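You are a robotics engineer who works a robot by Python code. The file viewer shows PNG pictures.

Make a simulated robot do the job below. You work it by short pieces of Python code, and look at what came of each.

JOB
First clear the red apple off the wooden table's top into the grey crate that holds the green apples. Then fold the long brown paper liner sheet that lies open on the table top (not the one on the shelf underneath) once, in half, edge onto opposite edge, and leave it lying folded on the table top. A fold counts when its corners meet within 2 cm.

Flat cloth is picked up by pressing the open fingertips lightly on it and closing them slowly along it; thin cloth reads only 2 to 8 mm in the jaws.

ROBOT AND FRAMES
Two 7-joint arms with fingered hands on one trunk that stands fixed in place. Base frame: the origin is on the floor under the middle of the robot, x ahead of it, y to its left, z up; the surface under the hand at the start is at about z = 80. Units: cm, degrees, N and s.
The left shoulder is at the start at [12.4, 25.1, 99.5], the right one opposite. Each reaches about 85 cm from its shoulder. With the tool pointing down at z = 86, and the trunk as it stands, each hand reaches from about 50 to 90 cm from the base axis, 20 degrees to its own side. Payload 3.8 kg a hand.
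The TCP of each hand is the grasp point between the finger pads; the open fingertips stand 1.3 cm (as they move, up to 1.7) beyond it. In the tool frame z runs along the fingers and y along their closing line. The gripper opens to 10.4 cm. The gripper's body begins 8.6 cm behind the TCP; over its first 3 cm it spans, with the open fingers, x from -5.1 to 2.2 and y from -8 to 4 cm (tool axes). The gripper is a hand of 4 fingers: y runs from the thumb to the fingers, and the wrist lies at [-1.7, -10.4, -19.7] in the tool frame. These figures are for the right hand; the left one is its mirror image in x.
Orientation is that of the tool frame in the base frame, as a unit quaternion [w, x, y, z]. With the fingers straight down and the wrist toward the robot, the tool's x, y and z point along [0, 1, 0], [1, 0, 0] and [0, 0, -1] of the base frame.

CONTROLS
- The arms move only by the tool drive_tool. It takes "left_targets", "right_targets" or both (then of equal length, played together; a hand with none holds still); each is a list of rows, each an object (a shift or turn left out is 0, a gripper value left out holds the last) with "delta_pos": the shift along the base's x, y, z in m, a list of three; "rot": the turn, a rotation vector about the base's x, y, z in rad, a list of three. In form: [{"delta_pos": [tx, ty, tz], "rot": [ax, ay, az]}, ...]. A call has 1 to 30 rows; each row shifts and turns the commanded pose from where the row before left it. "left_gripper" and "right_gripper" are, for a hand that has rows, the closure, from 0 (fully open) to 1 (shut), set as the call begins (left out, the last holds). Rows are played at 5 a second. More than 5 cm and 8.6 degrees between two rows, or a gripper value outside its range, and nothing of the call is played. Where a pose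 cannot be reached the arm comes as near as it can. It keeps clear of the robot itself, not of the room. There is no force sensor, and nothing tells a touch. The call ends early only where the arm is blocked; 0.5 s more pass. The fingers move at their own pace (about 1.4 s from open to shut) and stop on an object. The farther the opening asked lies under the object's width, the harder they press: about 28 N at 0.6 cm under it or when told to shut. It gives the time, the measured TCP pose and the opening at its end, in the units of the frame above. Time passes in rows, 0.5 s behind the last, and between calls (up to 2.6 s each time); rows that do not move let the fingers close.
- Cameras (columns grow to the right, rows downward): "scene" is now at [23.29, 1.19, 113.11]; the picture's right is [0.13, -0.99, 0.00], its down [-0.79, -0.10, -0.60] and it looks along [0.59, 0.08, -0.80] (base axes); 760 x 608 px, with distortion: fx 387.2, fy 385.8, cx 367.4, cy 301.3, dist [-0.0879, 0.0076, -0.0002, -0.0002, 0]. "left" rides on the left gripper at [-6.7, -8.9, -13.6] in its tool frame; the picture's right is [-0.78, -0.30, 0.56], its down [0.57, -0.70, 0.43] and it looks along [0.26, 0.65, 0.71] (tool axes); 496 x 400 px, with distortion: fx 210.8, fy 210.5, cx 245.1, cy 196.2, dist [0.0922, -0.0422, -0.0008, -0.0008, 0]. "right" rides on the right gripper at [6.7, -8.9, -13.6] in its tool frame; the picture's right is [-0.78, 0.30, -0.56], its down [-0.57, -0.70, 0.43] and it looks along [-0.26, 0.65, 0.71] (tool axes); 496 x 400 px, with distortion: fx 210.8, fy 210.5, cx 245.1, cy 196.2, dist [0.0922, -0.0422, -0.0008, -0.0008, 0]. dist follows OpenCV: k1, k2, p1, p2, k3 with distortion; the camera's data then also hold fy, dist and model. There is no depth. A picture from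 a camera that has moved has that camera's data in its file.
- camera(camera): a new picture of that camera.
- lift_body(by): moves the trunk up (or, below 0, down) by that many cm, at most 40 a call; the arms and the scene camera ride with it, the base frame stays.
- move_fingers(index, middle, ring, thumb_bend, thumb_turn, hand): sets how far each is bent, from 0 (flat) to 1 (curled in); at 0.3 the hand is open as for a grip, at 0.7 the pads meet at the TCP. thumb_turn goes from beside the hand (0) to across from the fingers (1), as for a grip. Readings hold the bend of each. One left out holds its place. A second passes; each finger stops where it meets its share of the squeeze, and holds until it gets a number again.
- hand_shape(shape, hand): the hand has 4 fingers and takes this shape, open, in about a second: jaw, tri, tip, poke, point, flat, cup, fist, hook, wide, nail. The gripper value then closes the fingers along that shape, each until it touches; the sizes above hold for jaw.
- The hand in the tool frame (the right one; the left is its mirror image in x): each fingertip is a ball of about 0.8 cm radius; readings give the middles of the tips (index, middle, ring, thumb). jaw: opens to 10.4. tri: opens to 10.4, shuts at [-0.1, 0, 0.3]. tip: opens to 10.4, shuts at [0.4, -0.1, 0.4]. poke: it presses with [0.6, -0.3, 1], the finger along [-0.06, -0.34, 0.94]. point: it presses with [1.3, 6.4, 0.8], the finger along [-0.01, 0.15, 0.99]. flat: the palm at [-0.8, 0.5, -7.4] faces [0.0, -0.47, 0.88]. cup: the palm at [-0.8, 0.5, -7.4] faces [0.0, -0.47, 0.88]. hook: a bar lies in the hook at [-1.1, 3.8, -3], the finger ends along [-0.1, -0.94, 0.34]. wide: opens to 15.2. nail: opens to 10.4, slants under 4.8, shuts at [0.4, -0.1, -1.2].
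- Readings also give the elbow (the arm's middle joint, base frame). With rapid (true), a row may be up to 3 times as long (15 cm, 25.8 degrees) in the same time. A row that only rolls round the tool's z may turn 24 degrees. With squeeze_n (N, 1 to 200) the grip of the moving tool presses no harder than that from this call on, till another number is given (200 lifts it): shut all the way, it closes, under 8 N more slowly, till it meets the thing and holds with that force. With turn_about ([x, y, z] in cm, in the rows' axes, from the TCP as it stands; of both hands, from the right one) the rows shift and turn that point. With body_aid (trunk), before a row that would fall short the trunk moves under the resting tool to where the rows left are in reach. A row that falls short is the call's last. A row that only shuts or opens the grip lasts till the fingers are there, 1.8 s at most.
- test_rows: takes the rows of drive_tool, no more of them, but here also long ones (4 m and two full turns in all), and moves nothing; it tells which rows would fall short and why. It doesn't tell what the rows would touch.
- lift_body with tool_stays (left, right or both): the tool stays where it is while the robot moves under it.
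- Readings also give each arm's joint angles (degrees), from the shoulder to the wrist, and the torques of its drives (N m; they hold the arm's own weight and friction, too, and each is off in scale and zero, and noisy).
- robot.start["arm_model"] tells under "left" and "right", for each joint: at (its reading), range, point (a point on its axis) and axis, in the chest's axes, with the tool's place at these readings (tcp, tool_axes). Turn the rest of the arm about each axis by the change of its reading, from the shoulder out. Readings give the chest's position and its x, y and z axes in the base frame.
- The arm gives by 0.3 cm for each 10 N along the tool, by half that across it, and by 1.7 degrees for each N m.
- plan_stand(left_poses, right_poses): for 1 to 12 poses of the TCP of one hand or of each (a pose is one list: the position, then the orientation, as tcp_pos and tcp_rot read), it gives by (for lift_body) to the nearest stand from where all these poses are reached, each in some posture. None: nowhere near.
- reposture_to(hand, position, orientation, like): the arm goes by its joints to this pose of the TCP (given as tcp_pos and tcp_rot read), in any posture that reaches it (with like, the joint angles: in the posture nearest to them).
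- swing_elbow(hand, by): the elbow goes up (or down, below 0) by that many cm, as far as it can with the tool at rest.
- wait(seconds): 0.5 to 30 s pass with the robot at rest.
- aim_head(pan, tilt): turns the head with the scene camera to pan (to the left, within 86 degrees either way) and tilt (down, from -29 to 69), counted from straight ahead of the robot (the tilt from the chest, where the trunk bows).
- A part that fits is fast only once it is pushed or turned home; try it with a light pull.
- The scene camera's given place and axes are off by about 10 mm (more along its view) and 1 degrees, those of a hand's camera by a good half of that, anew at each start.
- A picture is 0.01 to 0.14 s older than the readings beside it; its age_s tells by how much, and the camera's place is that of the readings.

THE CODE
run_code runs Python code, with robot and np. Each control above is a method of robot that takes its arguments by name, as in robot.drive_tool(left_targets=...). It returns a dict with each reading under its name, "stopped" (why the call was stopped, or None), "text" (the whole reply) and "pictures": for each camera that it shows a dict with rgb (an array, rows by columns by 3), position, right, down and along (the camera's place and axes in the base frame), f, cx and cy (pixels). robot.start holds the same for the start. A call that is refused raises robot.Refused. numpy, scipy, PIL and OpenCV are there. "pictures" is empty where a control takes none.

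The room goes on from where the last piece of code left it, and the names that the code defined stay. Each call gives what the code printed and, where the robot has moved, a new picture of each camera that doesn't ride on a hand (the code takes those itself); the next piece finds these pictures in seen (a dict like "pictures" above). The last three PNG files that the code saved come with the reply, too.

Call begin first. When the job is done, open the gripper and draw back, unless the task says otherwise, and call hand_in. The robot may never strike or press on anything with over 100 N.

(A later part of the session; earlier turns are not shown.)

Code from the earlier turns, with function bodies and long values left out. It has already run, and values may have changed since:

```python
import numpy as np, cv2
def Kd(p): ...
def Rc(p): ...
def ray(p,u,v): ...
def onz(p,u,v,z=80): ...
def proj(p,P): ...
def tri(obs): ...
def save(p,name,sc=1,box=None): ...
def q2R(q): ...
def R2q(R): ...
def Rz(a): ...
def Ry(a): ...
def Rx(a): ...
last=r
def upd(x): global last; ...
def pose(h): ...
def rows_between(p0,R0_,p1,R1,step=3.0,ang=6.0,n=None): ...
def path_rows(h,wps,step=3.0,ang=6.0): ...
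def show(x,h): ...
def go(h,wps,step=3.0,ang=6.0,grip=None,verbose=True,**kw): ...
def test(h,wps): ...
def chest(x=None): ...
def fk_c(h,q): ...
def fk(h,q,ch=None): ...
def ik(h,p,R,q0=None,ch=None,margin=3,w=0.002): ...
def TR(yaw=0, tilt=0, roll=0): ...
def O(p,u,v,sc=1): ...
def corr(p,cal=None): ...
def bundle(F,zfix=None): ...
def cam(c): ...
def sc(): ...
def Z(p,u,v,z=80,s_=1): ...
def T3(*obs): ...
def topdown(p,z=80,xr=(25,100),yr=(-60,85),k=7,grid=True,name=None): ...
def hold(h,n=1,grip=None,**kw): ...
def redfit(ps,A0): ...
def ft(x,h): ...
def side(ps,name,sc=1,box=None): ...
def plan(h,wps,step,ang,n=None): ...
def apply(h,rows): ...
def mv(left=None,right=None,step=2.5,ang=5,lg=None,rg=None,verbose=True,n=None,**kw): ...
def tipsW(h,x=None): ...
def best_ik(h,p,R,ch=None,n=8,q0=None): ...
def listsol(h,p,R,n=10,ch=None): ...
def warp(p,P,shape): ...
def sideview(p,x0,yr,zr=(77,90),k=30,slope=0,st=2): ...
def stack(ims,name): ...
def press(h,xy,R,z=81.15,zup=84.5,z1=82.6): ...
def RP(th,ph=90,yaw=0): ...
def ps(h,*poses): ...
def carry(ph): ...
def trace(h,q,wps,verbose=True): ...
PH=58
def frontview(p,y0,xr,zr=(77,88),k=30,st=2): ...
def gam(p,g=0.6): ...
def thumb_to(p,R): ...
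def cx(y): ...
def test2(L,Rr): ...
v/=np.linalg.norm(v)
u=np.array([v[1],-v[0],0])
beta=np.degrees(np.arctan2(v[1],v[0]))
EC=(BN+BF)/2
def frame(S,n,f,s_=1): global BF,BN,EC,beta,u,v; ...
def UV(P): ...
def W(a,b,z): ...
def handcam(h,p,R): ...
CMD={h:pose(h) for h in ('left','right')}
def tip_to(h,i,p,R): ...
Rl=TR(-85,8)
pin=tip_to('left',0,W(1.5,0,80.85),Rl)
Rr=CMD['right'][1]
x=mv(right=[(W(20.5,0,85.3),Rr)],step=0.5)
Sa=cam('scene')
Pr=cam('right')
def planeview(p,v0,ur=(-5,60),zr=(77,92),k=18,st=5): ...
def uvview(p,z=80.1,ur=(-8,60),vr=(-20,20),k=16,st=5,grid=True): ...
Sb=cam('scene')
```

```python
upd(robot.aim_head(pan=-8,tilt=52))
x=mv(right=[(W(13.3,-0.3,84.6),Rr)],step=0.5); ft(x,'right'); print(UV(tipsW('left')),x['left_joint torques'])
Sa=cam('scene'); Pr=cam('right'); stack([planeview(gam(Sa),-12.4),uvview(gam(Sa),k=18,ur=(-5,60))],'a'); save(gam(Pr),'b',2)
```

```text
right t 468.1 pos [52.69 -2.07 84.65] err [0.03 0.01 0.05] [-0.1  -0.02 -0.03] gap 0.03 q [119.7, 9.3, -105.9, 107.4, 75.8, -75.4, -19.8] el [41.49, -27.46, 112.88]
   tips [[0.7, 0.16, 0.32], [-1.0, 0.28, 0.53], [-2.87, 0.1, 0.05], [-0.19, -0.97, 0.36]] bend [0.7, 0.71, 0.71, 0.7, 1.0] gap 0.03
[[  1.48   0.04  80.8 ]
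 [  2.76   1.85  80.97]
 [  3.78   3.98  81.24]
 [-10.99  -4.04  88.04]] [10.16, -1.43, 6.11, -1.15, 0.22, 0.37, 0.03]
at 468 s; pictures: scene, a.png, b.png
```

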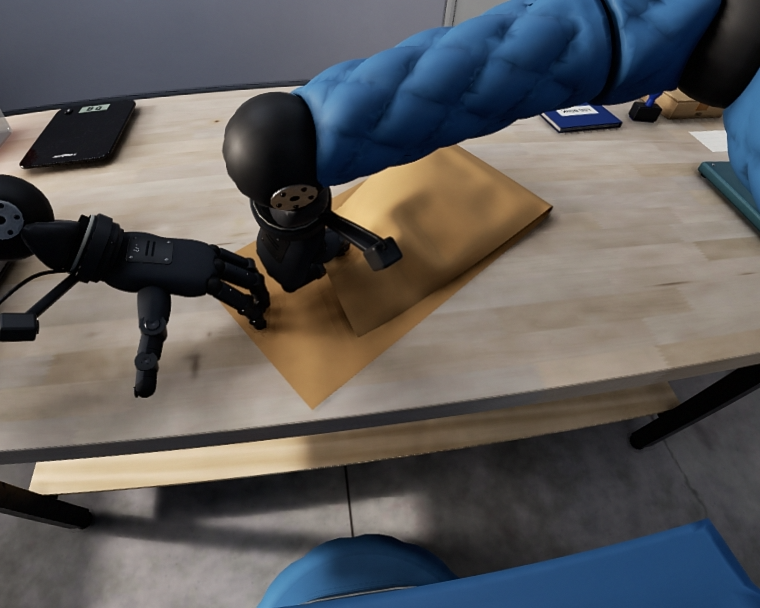

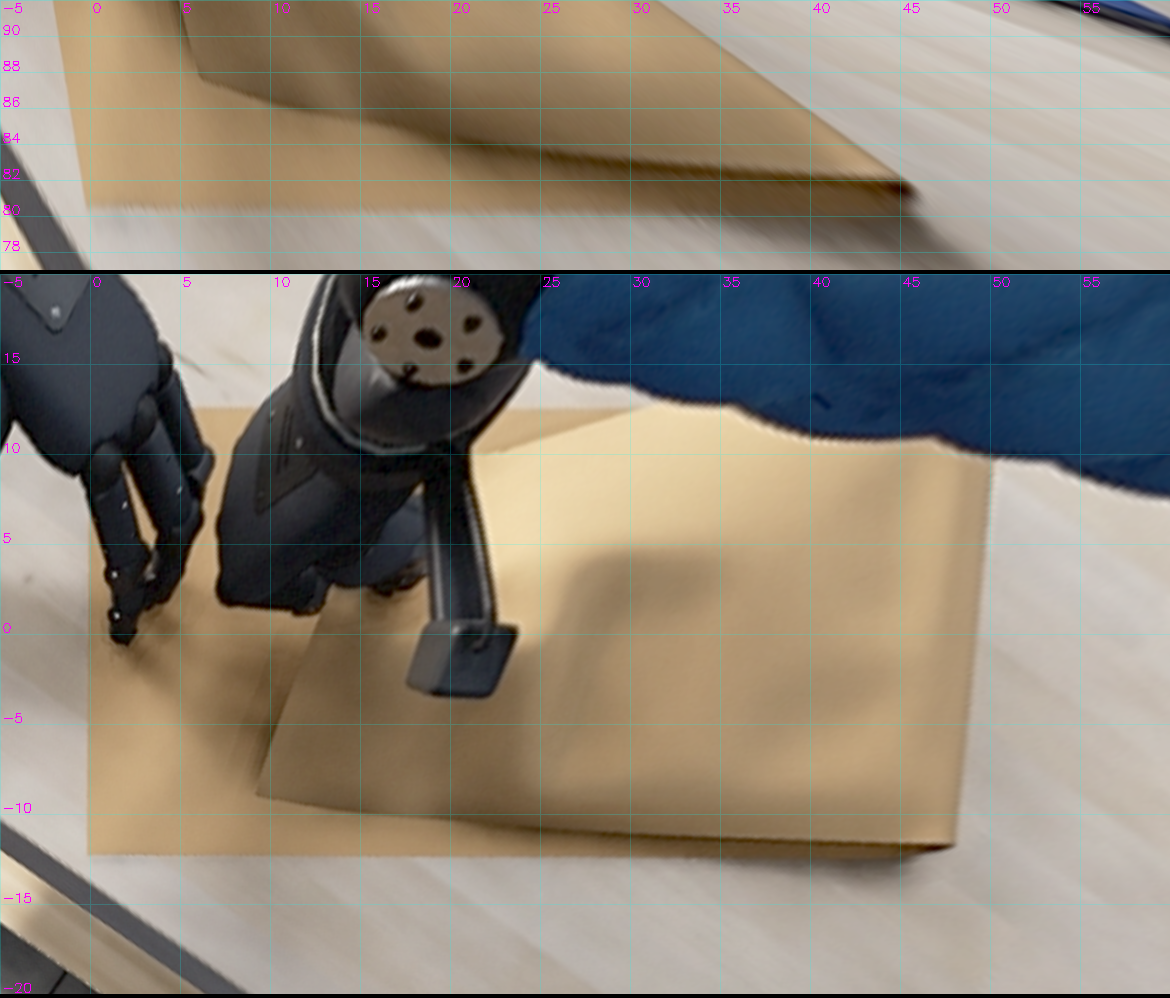

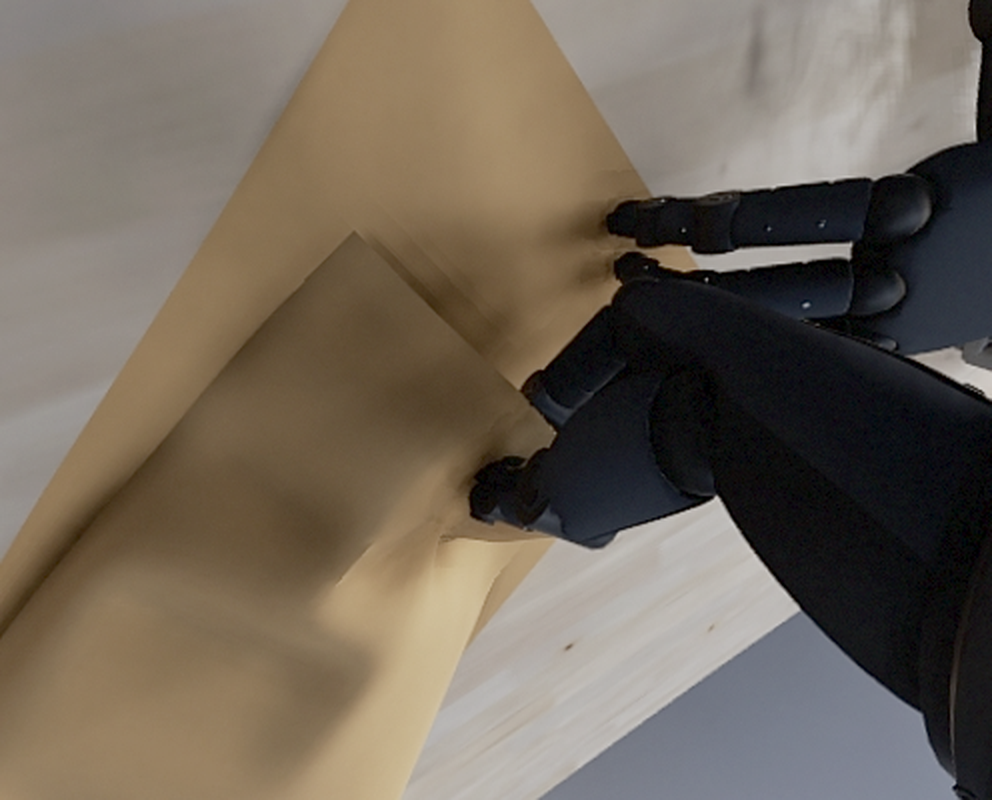

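```python
pl=CMD['left'][0].copy()
x=mv(left=[(pl+[0,0.5,1.5],None),(pl+[2,6,6],None)],step=1.2)
x=upd(robot.hand_shape(shape='jaw',hand='left')); x=upd(robot.wait(seconds=3)); ft(x,'left')
x=mv(left=[(W(-3,21,87),TR(-75,12))],step=2,ang=5)
Pl=cam('left'); save(gam(Pl),'a',2.5)
```

```text
left t 470.8 pos [48.81 18.5  86.22] err [-0.02  0.1  -0.12] [-0.15 -0.22  0.19] gap 13.61 q [123.1, 61.7, -113.4, 113.8, 129.9, -46.7, -51.2] el [27.33, 51.87, 108.99]
   tips [[-1.19, 5.77, 0.27], [1.14, 6.01, 0.37], [3.45, 6.03, -0.1], [0.03, -5.96, 0.12]] bend [0.31, 0.3, 0.3, 0.17, 0.97] gap 9.9
left t 476.5 pos [60.85 23.59 86.94] err [ 0.1   0.09 -0.06] [-0.29  0.12 -0.34] gap 9.9 q [114.9, 55.2, -106.3, 86.1, 139.6, -53.2, -62.6] el [30.83, 49.77, 107.34]
at 477 s; pictures: scene, a.png
```

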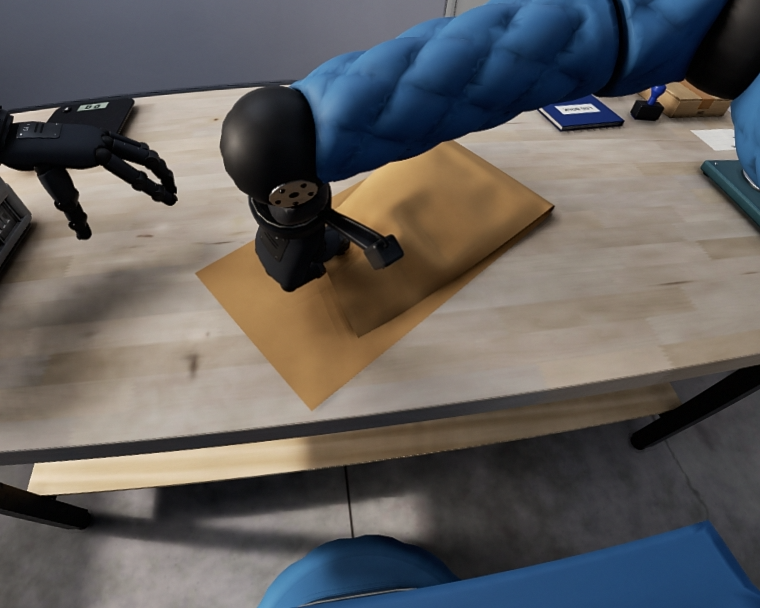

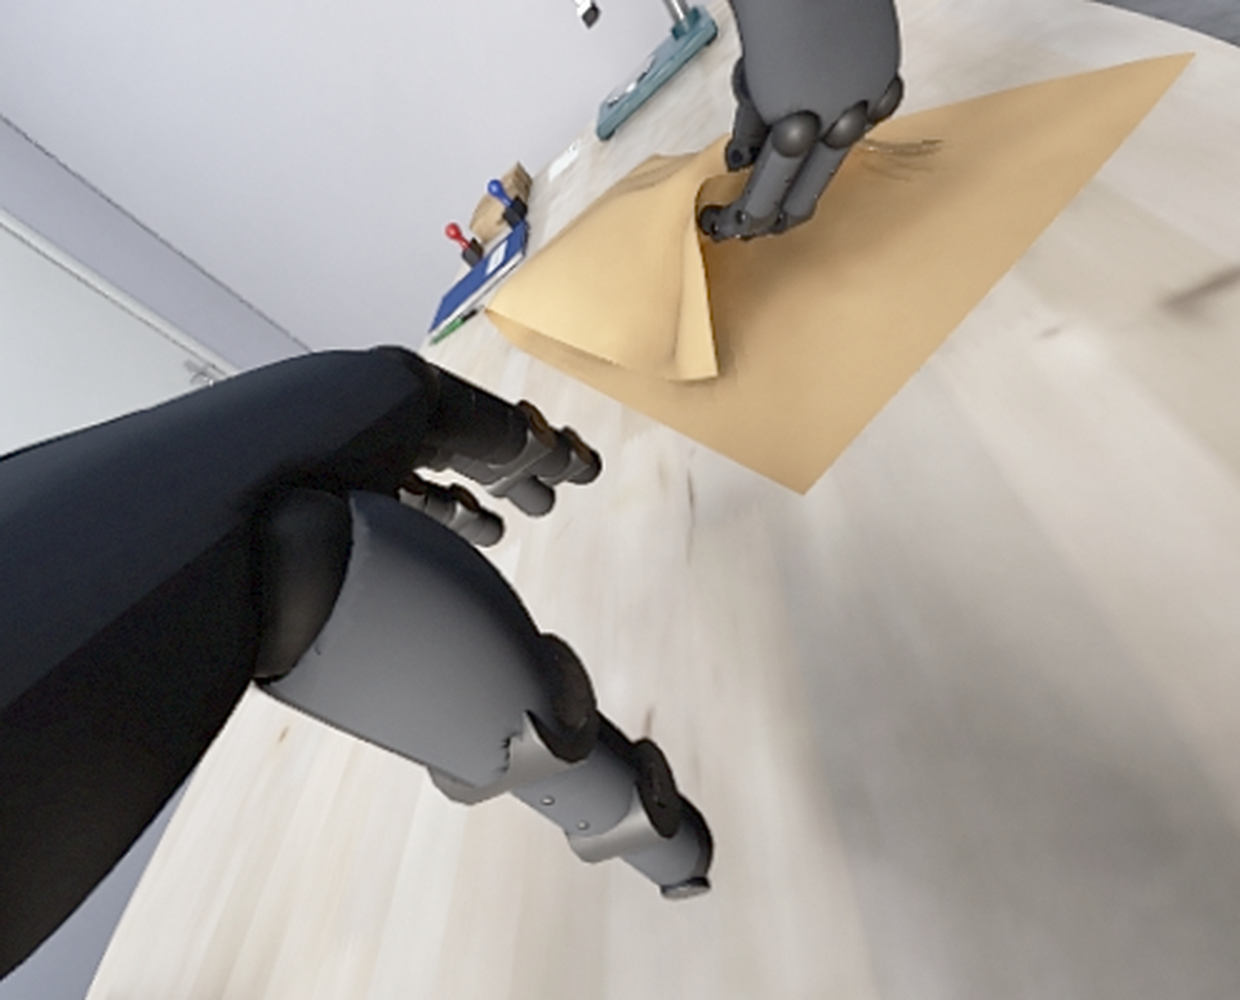

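```python
Sa=sc(); frame(Sa,(312,409),(195,273))
print('BF by left cam',UV(Z(Pl,804,494,80.1,2.5)),'BN',UV(Z(Pl,1195,53,80.1,2.5)))
for z in (80.4,81,82): print(z,'far top',UV(Z(Pl,718,377,z,2.5)),'near top',UV(Z(Sa,358,337,z)))
c,res=T3(O(Sa,358,337),O(Pr,355,231,2)); print(UV(c),res)
c,res=T3(O(Sa,358,337),O(Pl,942,142,2.5)); print(UV(c),res)
print('TCP',UV(pose('right')[0]))
stack([planeview(gam(Pl),12.4),uvview(gam(Pl),k=18,ur=(-5,60))],'a')
```

```text
BN [35.28  2.05 80.1 ] BF [55.49 16.23 80.1 ] width 24.68 beta 35.1 EC [45.38  9.14 80.1 ]
BF by left cam [[-0.05 12.55 80.1 ]] BN [[ -0.14 -12.31  80.1 ]]
80.4 far top [[10.03  8.67 80.4 ]] near top [[ 9.07 -9.26 80.4 ]]
81 far top [[ 9.16  9.   81.  ]] near top [[ 8.82 -9.54 81.  ]]
82 far top [[ 7.71  9.55 82.  ]] near top [[ 8.42 -9.99 82.  ]]
[[ 9.22 -9.08 80.01]] [0.01 0.01]
[[ 9.29 -9.05 80.02]] [0.07 0.07]
TCP [[13.36 -0.45 84.65]]
at 477 s; pictures: a.png
```

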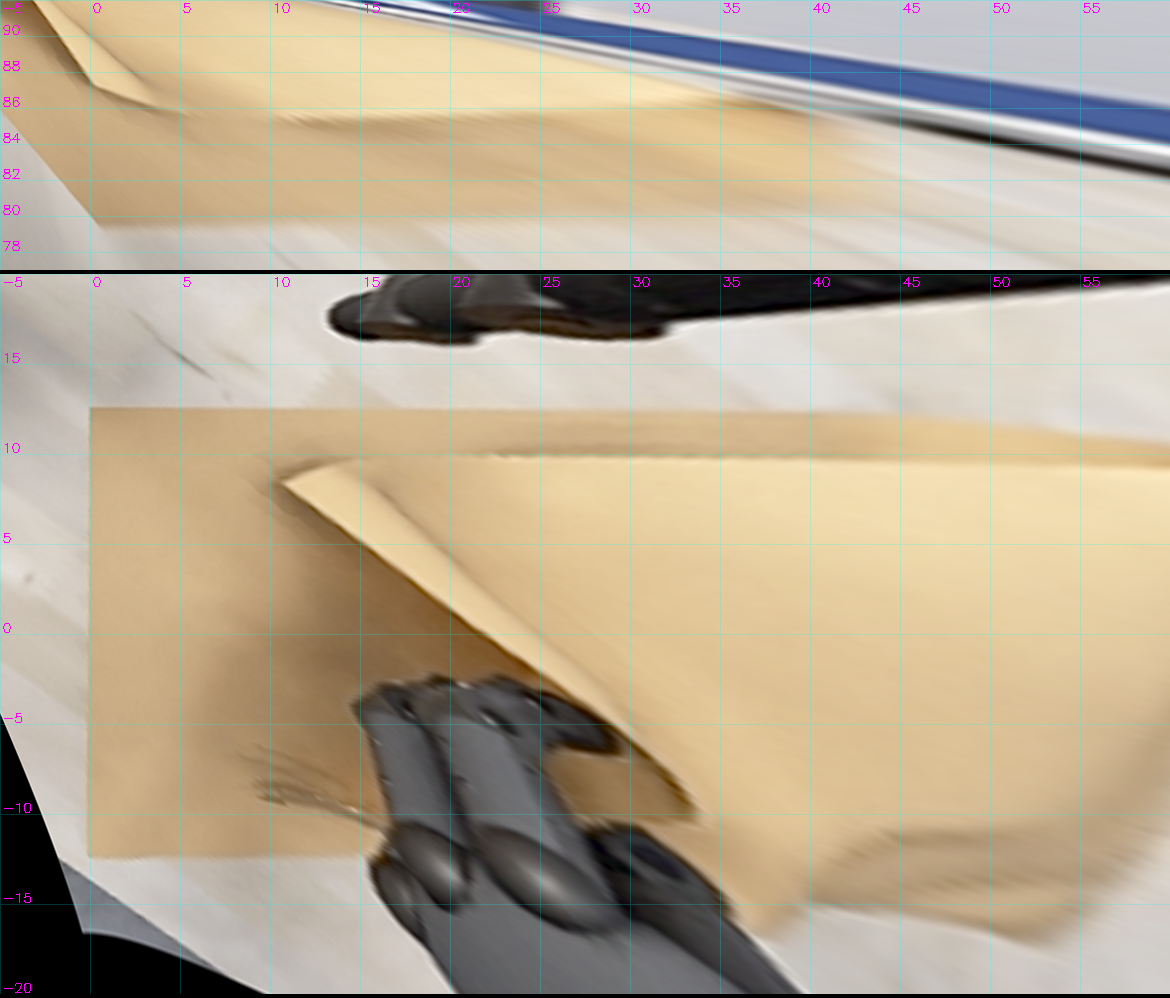

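```python
Rl=TR(-122,-2.5)
pin=tip_to('left',0,W(0.9,10.9,80.8),Rl)
test2([(pin+[0,0,4],Rl),(pin,Rl),(pin,Rl),(pin,Rl),(pin,Rl)],[(None,None),(None,None),(W(8,-0.3,84.3),Rr),(W(4,-0.3,84),Rr),(W(-2,-1,86),Rr)])
x=mv(left=[(pin+[0,0,5],Rl),(pin+[0,0,0.9],Rl)],step=2); print(x['left_joint torques'],UV(tipsW('left')))
```

```text
['every row is in reach', 'left fingertips at the last pose, as now bent (base frame): [[54.9, 14.7, 80.7], [56.7, 13.3, 80.6], [58.7, 12.1, 81.0], [62.1, 24.1, 81.4]]', 'right fingertips at the last pose, as now bent (base frame): [[43.1, 9.8, 85.4], [44.6, 10.8, 86.0], [45.7, 11.8, 87.1], [44.0, 9.5, 86.6]]']
left t 480.3 pos [58.96 19.05 82.06] err [ 0.08  0.14 -0.16] [0.04 0.11 0.06] gap 9.9 q [110.8, 33.2, -106.6, 69.2, 135.2, -80.9, -93.3] el [39.15, 40.39, 106.89]
[16.19, 0.1, 6.7, -1.31, 0.8, -0.12, 0.04] [[ 0.84 11.04 81.54]
 [ 3.08 11.74 81.43]
 [ 5.22 12.6  81.89]
 [-2.62 22.3  82.2 ]]
at 480 s; pictures: scene
```

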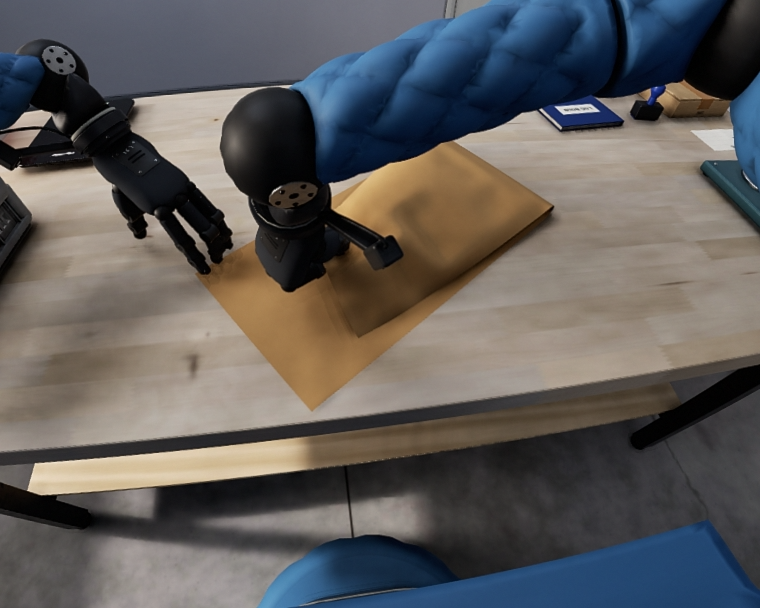

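```python
pin2=pin+0.2*u-0.3*v
x=mv(left=[(pin2+[0,0,0.6],Rl),(pin2+[0,0,-0.15],Rl)],step=0.3); print(x['left_joint torques'],UV(tipsW('left')))
x=mv(right=[(W(8.3,-0.3,84.3),Rr)],step=0.5); ft(x,'right'); print(x['left_joint torques'],UV(tipsW('left')))
Sa=cam('scene'); Pr=cam('right'); Pl=cam('left'); stack([uvview(gam(Sa),k=18,ur=(-5,60))],'a'); save(gam(Pr),'b',2); save(gam(Pl),'c',2)
```

```text
left t 481.6 pos [58.8  18.55 81.49] err [ 0.05 -0.03  0.32] [-0.33  0.09  0.2 ] gap 9.9 q [109.8, 33.1, -106.2, 69.4, 135.0, -80.1, -93.4] el [39.08, 40.22, 106.62]
[13.47, -0.53, 5.74, -1.18, 0.29, 0.08, -0.05] [[ 1.17 10.63 81.  ]
 [ 3.41 11.33 80.89]
 [ 5.55 12.2  81.37]
 [-2.31 21.88 81.6 ]]
right t 484.4 pos [49.97  2.35 84.48] err [0.07 0.17 0.18] [-0.02  0.1  -0.04] gap 0.03 q [120.3, 1.4, -104.5, 105.3, 77.4, -77.4, -14.5] el [41.75, -23.05, 113.16]
   tips [[0.7, 0.16, 0.32], [-1.0, 0.28, 0.53], [-2.87, 0.1, 0.05], [-0.19, -0.97, 0.36]] bend [0.7, 0.71, 0.71, 0.7, 1.0] gap 0.03
[13.63, -0.82, 5.13, -1.05, 0.14, 0.22, 0.01] [[ 1.17 10.65 81.04]
 [ 3.41 11.35 80.94]
 [ 5.54 12.23 81.42]
 [-2.32 21.91 81.55]]
at 484 s; pictures: scene, a.png, b.png, c.png
```

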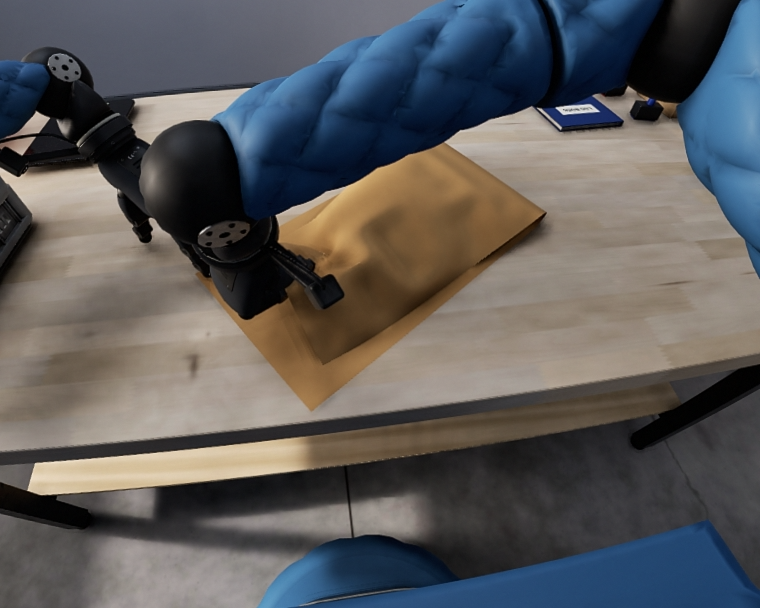

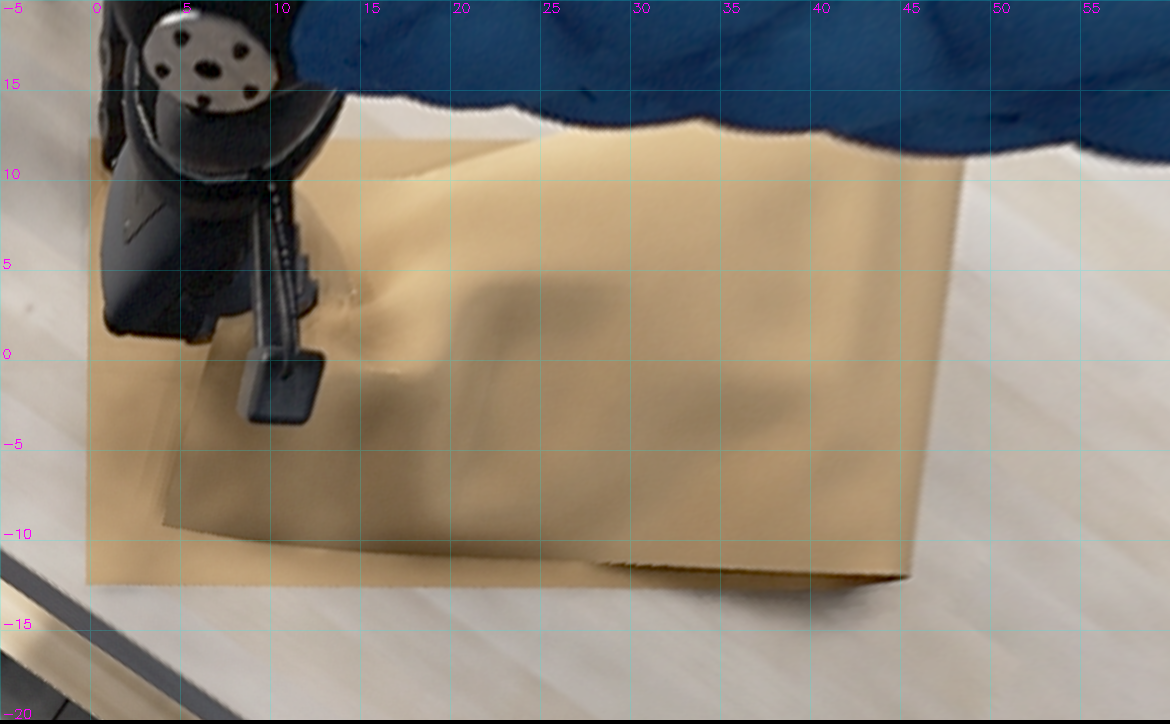

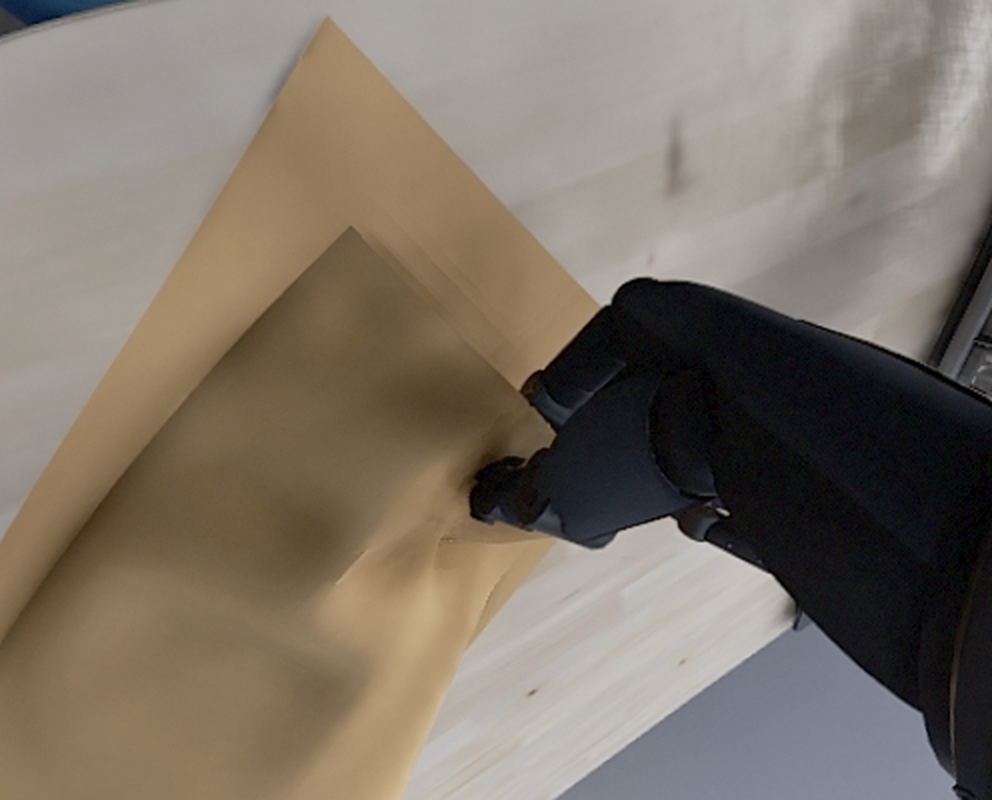

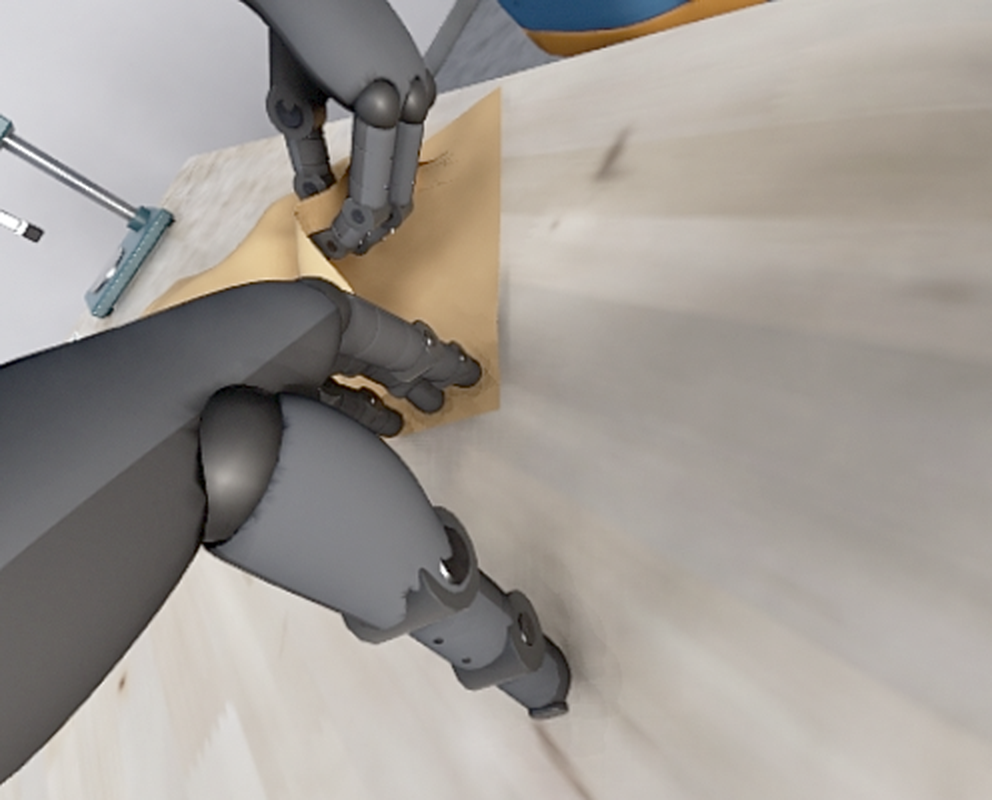

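```python
x=mv(right=[(W(4.0,-0.4,84.0),Rr)],step=0.4); ft(x,'right'); print(x['right_joint torques'],UV(tipsW('left')))
Sa=cam('scene'); Pr=cam('right'); Pl=cam('left'); stack([uvview(gam(Sa),k=18,ur=(-5,60))],'a'); save(gam(Pr),'b',2); save(gam(Pl),'c',2)
```

```text
right t 487.0 pos [47.38  5.57 84.1 ] err [ 0.03 -0.07  0.1 ] [-0.02  0.1  -0.04] gap 0.03 q [111.0, -3.5, -96.3, 102.9, 71.3, -88.2, -13.3] el [42.33, -20.09, 107.95]
   tips [[0.7, 0.16, 0.32], [-1.0, 0.28, 0.53], [-2.87, 0.1, 0.05], [-0.19, -0.97, 0.36]] bend [0.7, 0.71, 0.71, 0.7, 1.0] gap 0.03
[12.65, 0.78, 4.91, -0.72, -0.46, -0.08, 0.14] [[ 1.18 10.65 81.01]
 [ 3.41 11.34 80.91]
 [ 5.55 12.22 81.39]
 [-2.31 21.9  81.54]]
at 487 s; pictures: scene, a.png, b.png, c.png
```

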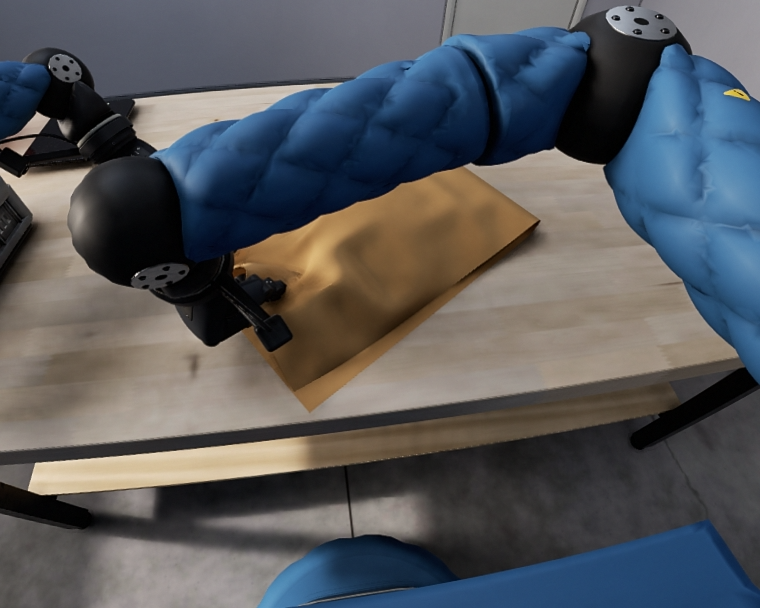

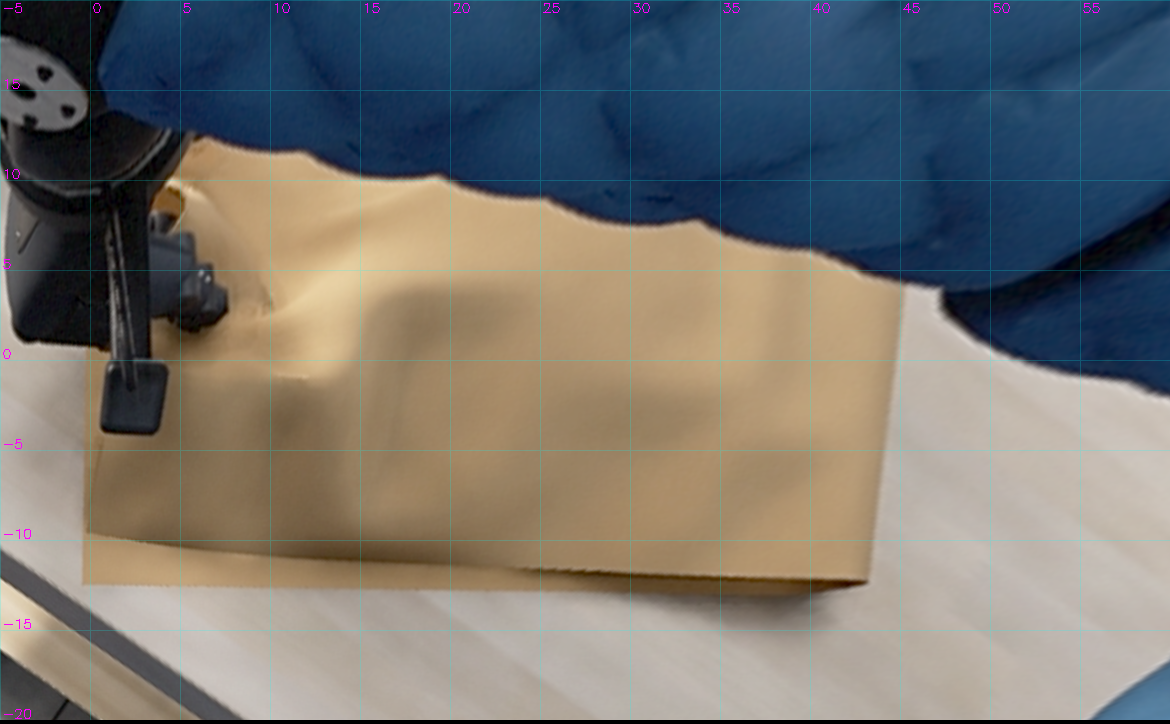

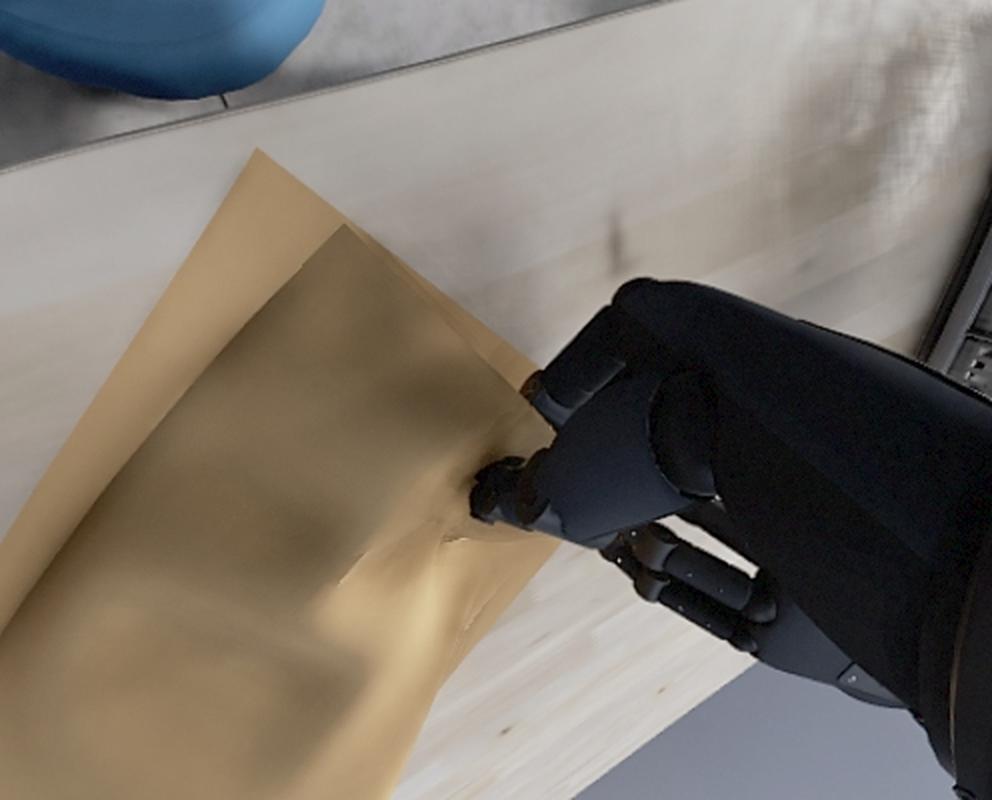

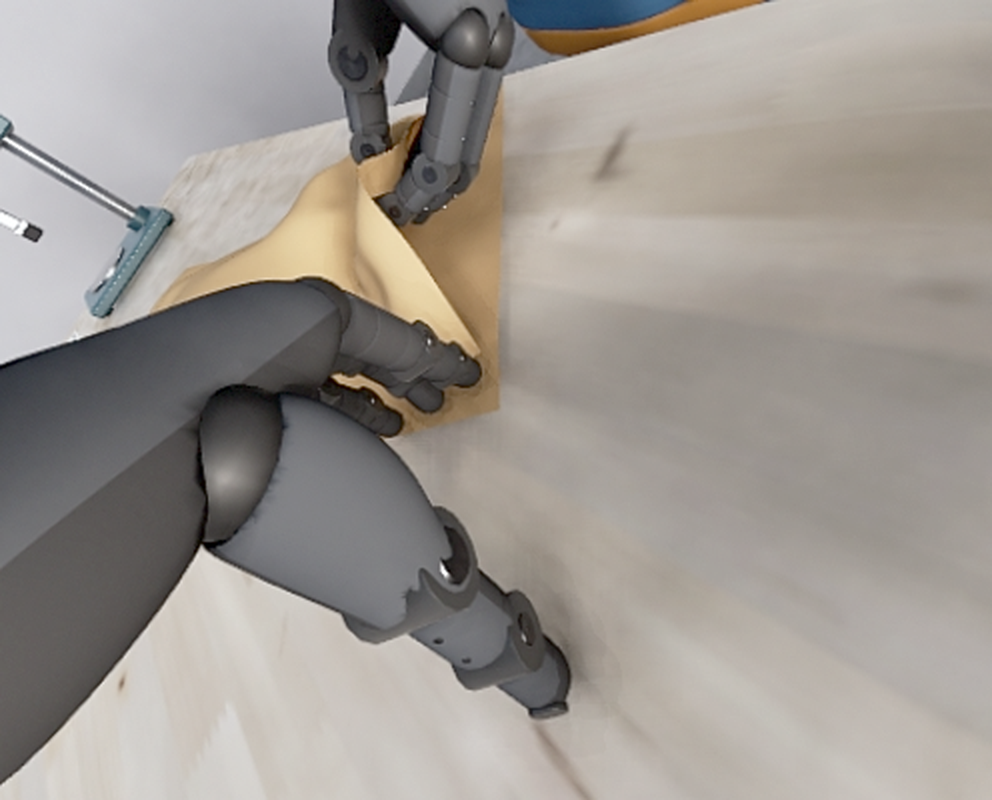

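```python
x=mv(right=[(W(3.5,-0.4,84.0),Rr)],step=0.3,verbose=False)
x=upd(robot.move_fingers(hand='right',thumb_bend=0.4,index=0.66,middle=0.66,ring=0.66)); ft(x,'right')
x=upd(robot.wait(seconds=1)); ft(x,'right'); print(UV(tipsW('right')))
Pl1=cam('left'); Pr1=cam('right')
side([gam(Pl1),gam(Pr1)],'a',1.6)
```

```text
tips [[0.65, 0.31, 0.42], [-1.09, 0.92, 0.41], [-2.99, 0.8, 0.03], [-0.58, -2.98, 0.52]] bend [0.7, 0.68, 0.7, 0.7, 1.0] gap 2.07
   tips [[0.65, 0.31, 0.42], [-1.15, 1.27, 0.39], [-3.01, 1.35, -0.02], [-0.78, -4.58, 0.36]] bend [0.69, 0.66, 0.66, 0.36, 1.0] gap 3.46
[[ 3.52 -0.78 83.27]
 [ 2.92  1.17 83.28]
 [ 2.6   2.82 84.16]
 [ 6.63 -0.95 87.3 ]]
at 492 s; pictures: scene, a.png
```

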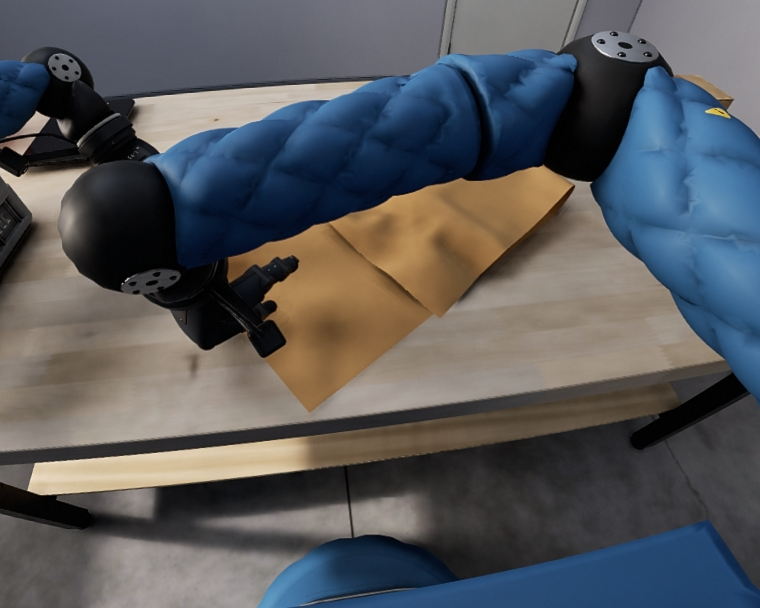

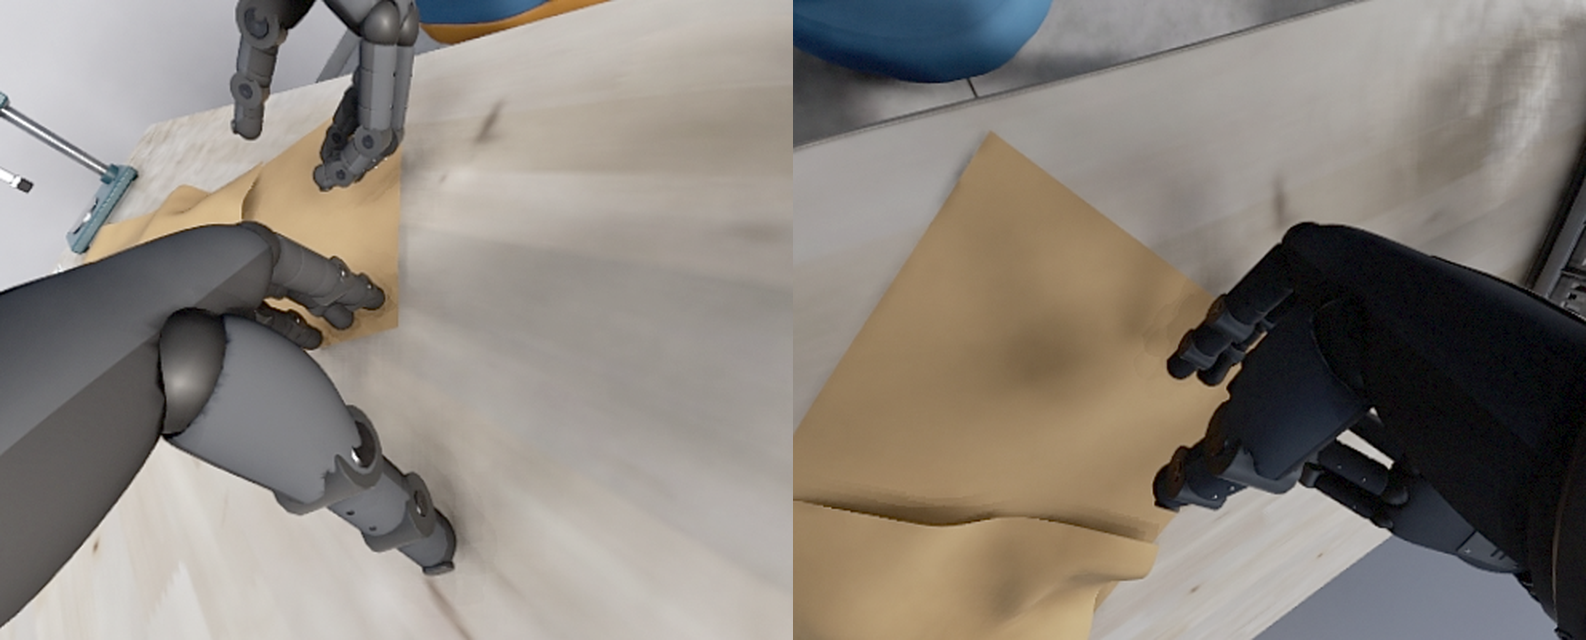

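```python
x=mv(right=[(W(3,-1,92),Rr),([46,-22,101],RP(100,PH,0)),([44,-45,101],RP(90,PH,0))],step=3,ang=6,rg=0)
upd(robot.aim_head(pan=-18,tilt=45))
Sa=cam('scene'); Pr=cam('right'); stack([planeview(gam(Sa),-12.4,zr=(77,95)),uvview(gam(Sa),k=18,ur=(-5,60))],'a'); save(gam(Pr),'b',2)
```

```text
right t 497.5 pos [ 44.13 -45.   101.06] err [ 0.13 -0.    0.06] [0.3  0.06 0.2 ] gap 10.25 q [95.1, 99.8, -55.6, 107.1, 132.1, -78.8, -87.3] el [7.91, -57.29, 106.13]
at 499 s; pictures: scene, a.png, b.png
```

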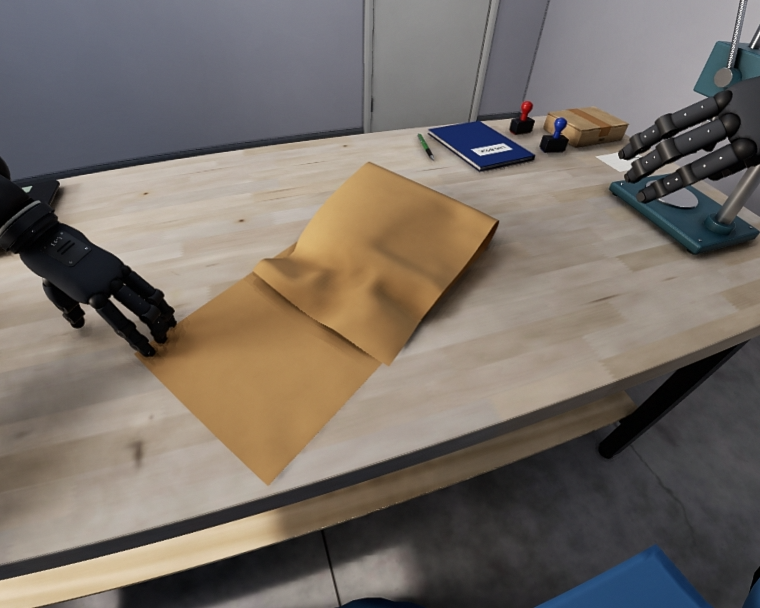

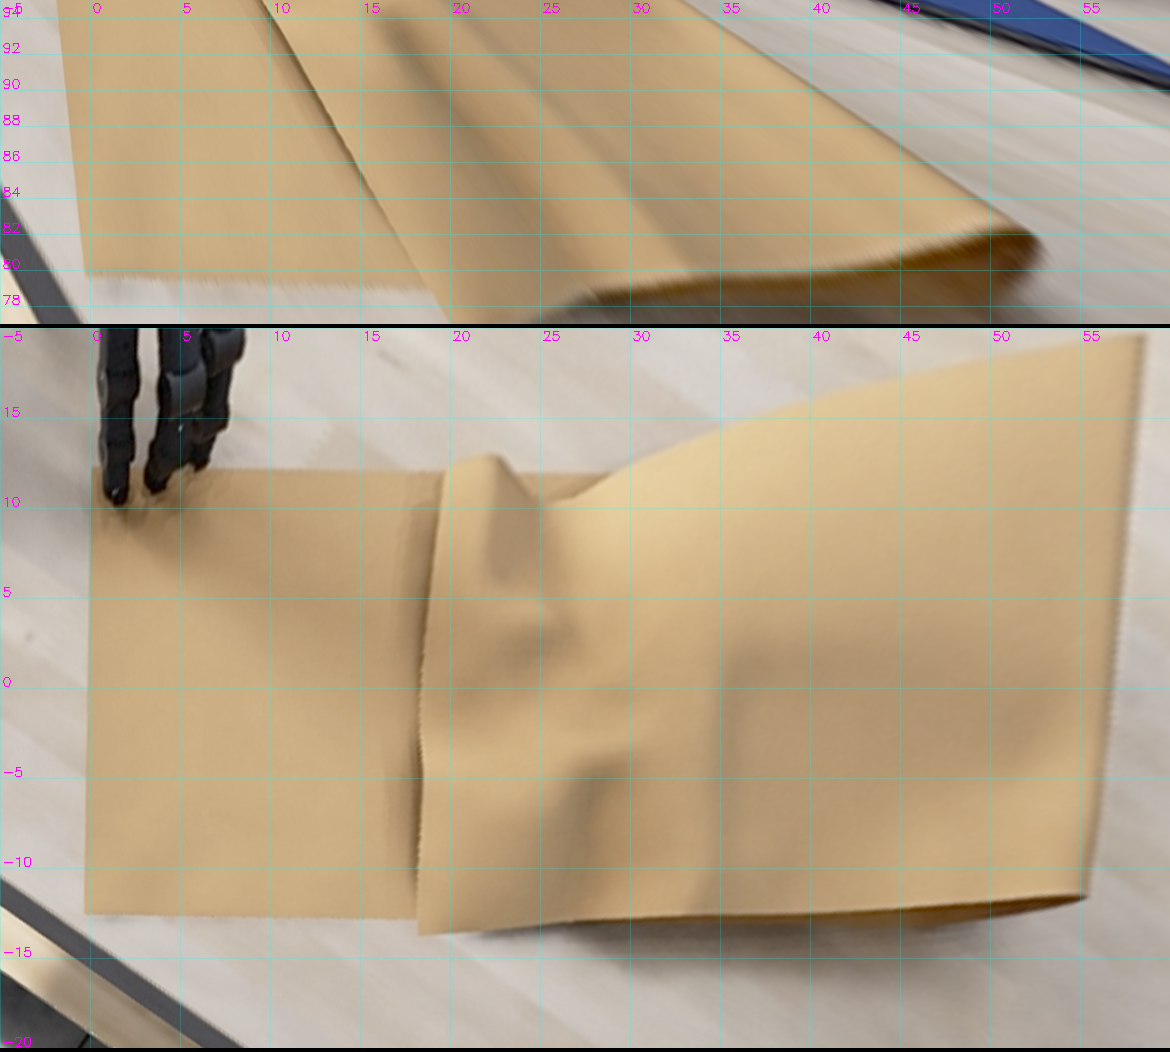

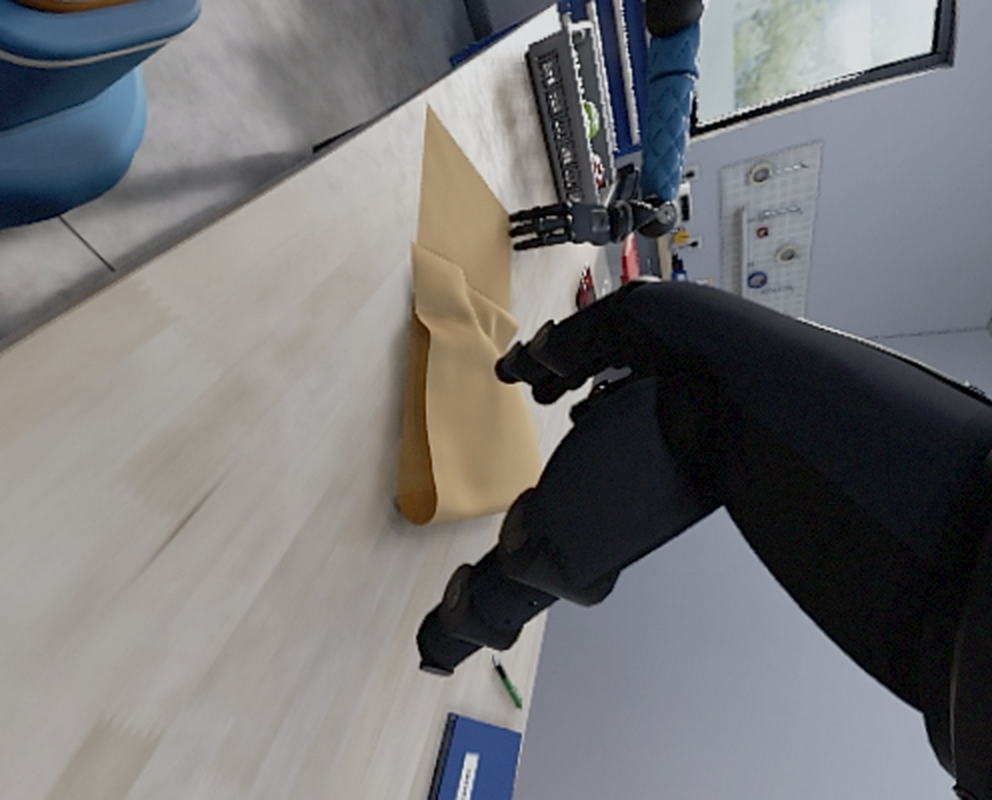

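```python
frame(Sa,(269,485),(135,355))
Rd=TR(beta,0.3)
test2([(None,None)]*4,[(W(26.5,-0.5,90),Rd),(W(26.5,-0.5,81.2),Rd),(W(16,0,81.2),Rd),(W(8,0.3,81.2),Rd)])
x=mv(right=[([52,-30,98],RP(85,50,10)),(W(26.5,-0.5,89),Rd),(W(26.5,-0.5,84),Rd)],step=2.5,ang=6); ft(x,'right')
x=mv(right=[(W(26.5,-0.5,82),Rd)],step=0.5); print(x['right_joint torques'],UV(tipsW('right')))
for z in (81.7,81.55,81.4,81.3):
    x=mv(right=[(W(26.5,-0.5,z),Rd)],verbose=False); print(z,x['right_tcp_pos'][2],tipsW('right')[:,2],x['right_joint torques'])
save(gam(cam('right')),'b',2)
```

```text
BN [34.93  2.08 80.1 ] BF [55.19 15.95 80.1 ] width 24.56 beta 34.4 EC [45.06  9.02 80.1 ]
['every row is in reach', 'left fingertips at the last pose, as now bent (base frame): [[54.7, 14.4, 80.5], [56.5, 13.0, 80.4], [58.5, 11.7, 80.8], [61.9, 23.7, 81.2]]', 'right fingertips at the last pose, as now bent (base frame): [[53.9, 6.8, 80.9], [55.5, 5.1, 81.0], [56.8, 3.1, 81.3], [44.8, -0.9, 81.1]]']
right t 504.1 pos [ 59.73 -13.21  84.01] err [ 0.11 -0.08  0.01] [ 0.03 -0.12  0.16] gap 10.26 q [96.7, 44.7, -81.2, 108.6, 67.3, -62.8, 32.6] el [35.44, -45.86, 101.38]
   tips [[1.14, 5.76, 0.43], [-1.08, 6.0, 0.24], [-3.49, 6.01, -0.08], [0.0, -6.11, 0.14]] bend [0.31, 0.3, 0.3, 0.29, 0.98] gap 10.26
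right t 505.4 pos [ 59.73 -13.1   82.02] err [0.11 0.03 0.02] [ 0.03 -0.12  0.16] gap 10.26 q [94.9, 44.7, -82.9, 108.2, 65.1, -60.5, 33.1] el [35.14, -45.79, 100.75]
[13.5, 0.88, 5.42, 0.24, -0.42, 0.89, 0.04] [[25.38  5.37 81.63]
 [27.6   5.62 81.82]
 [30.01  5.63 82.15]
 [26.55 -6.5  81.84]]
81.7 81.69 [81.3  81.49 81.82 81.51] [13.5, 0.03, 5.38, 0.28, -0.48, 0.9, 0.16]
81.55 81.57 [81.18 81.37 81.7  81.39] [13.39, -0.02, 5.46, 0.09, -0.51, 0.91, 0.14]
81.4 81.46 [81.07 81.26 81.59 81.28] [13.34, -0.04, 5.25, 0.28, -0.45, 0.88, 0.15]
81.3 81.42 [81.15 81.22 81.55 81.24] [13.32, -0.02, 5.38, 0.25, -0.41, 0.86, 0.15]
at 509 s; pictures: scene, b.png
```

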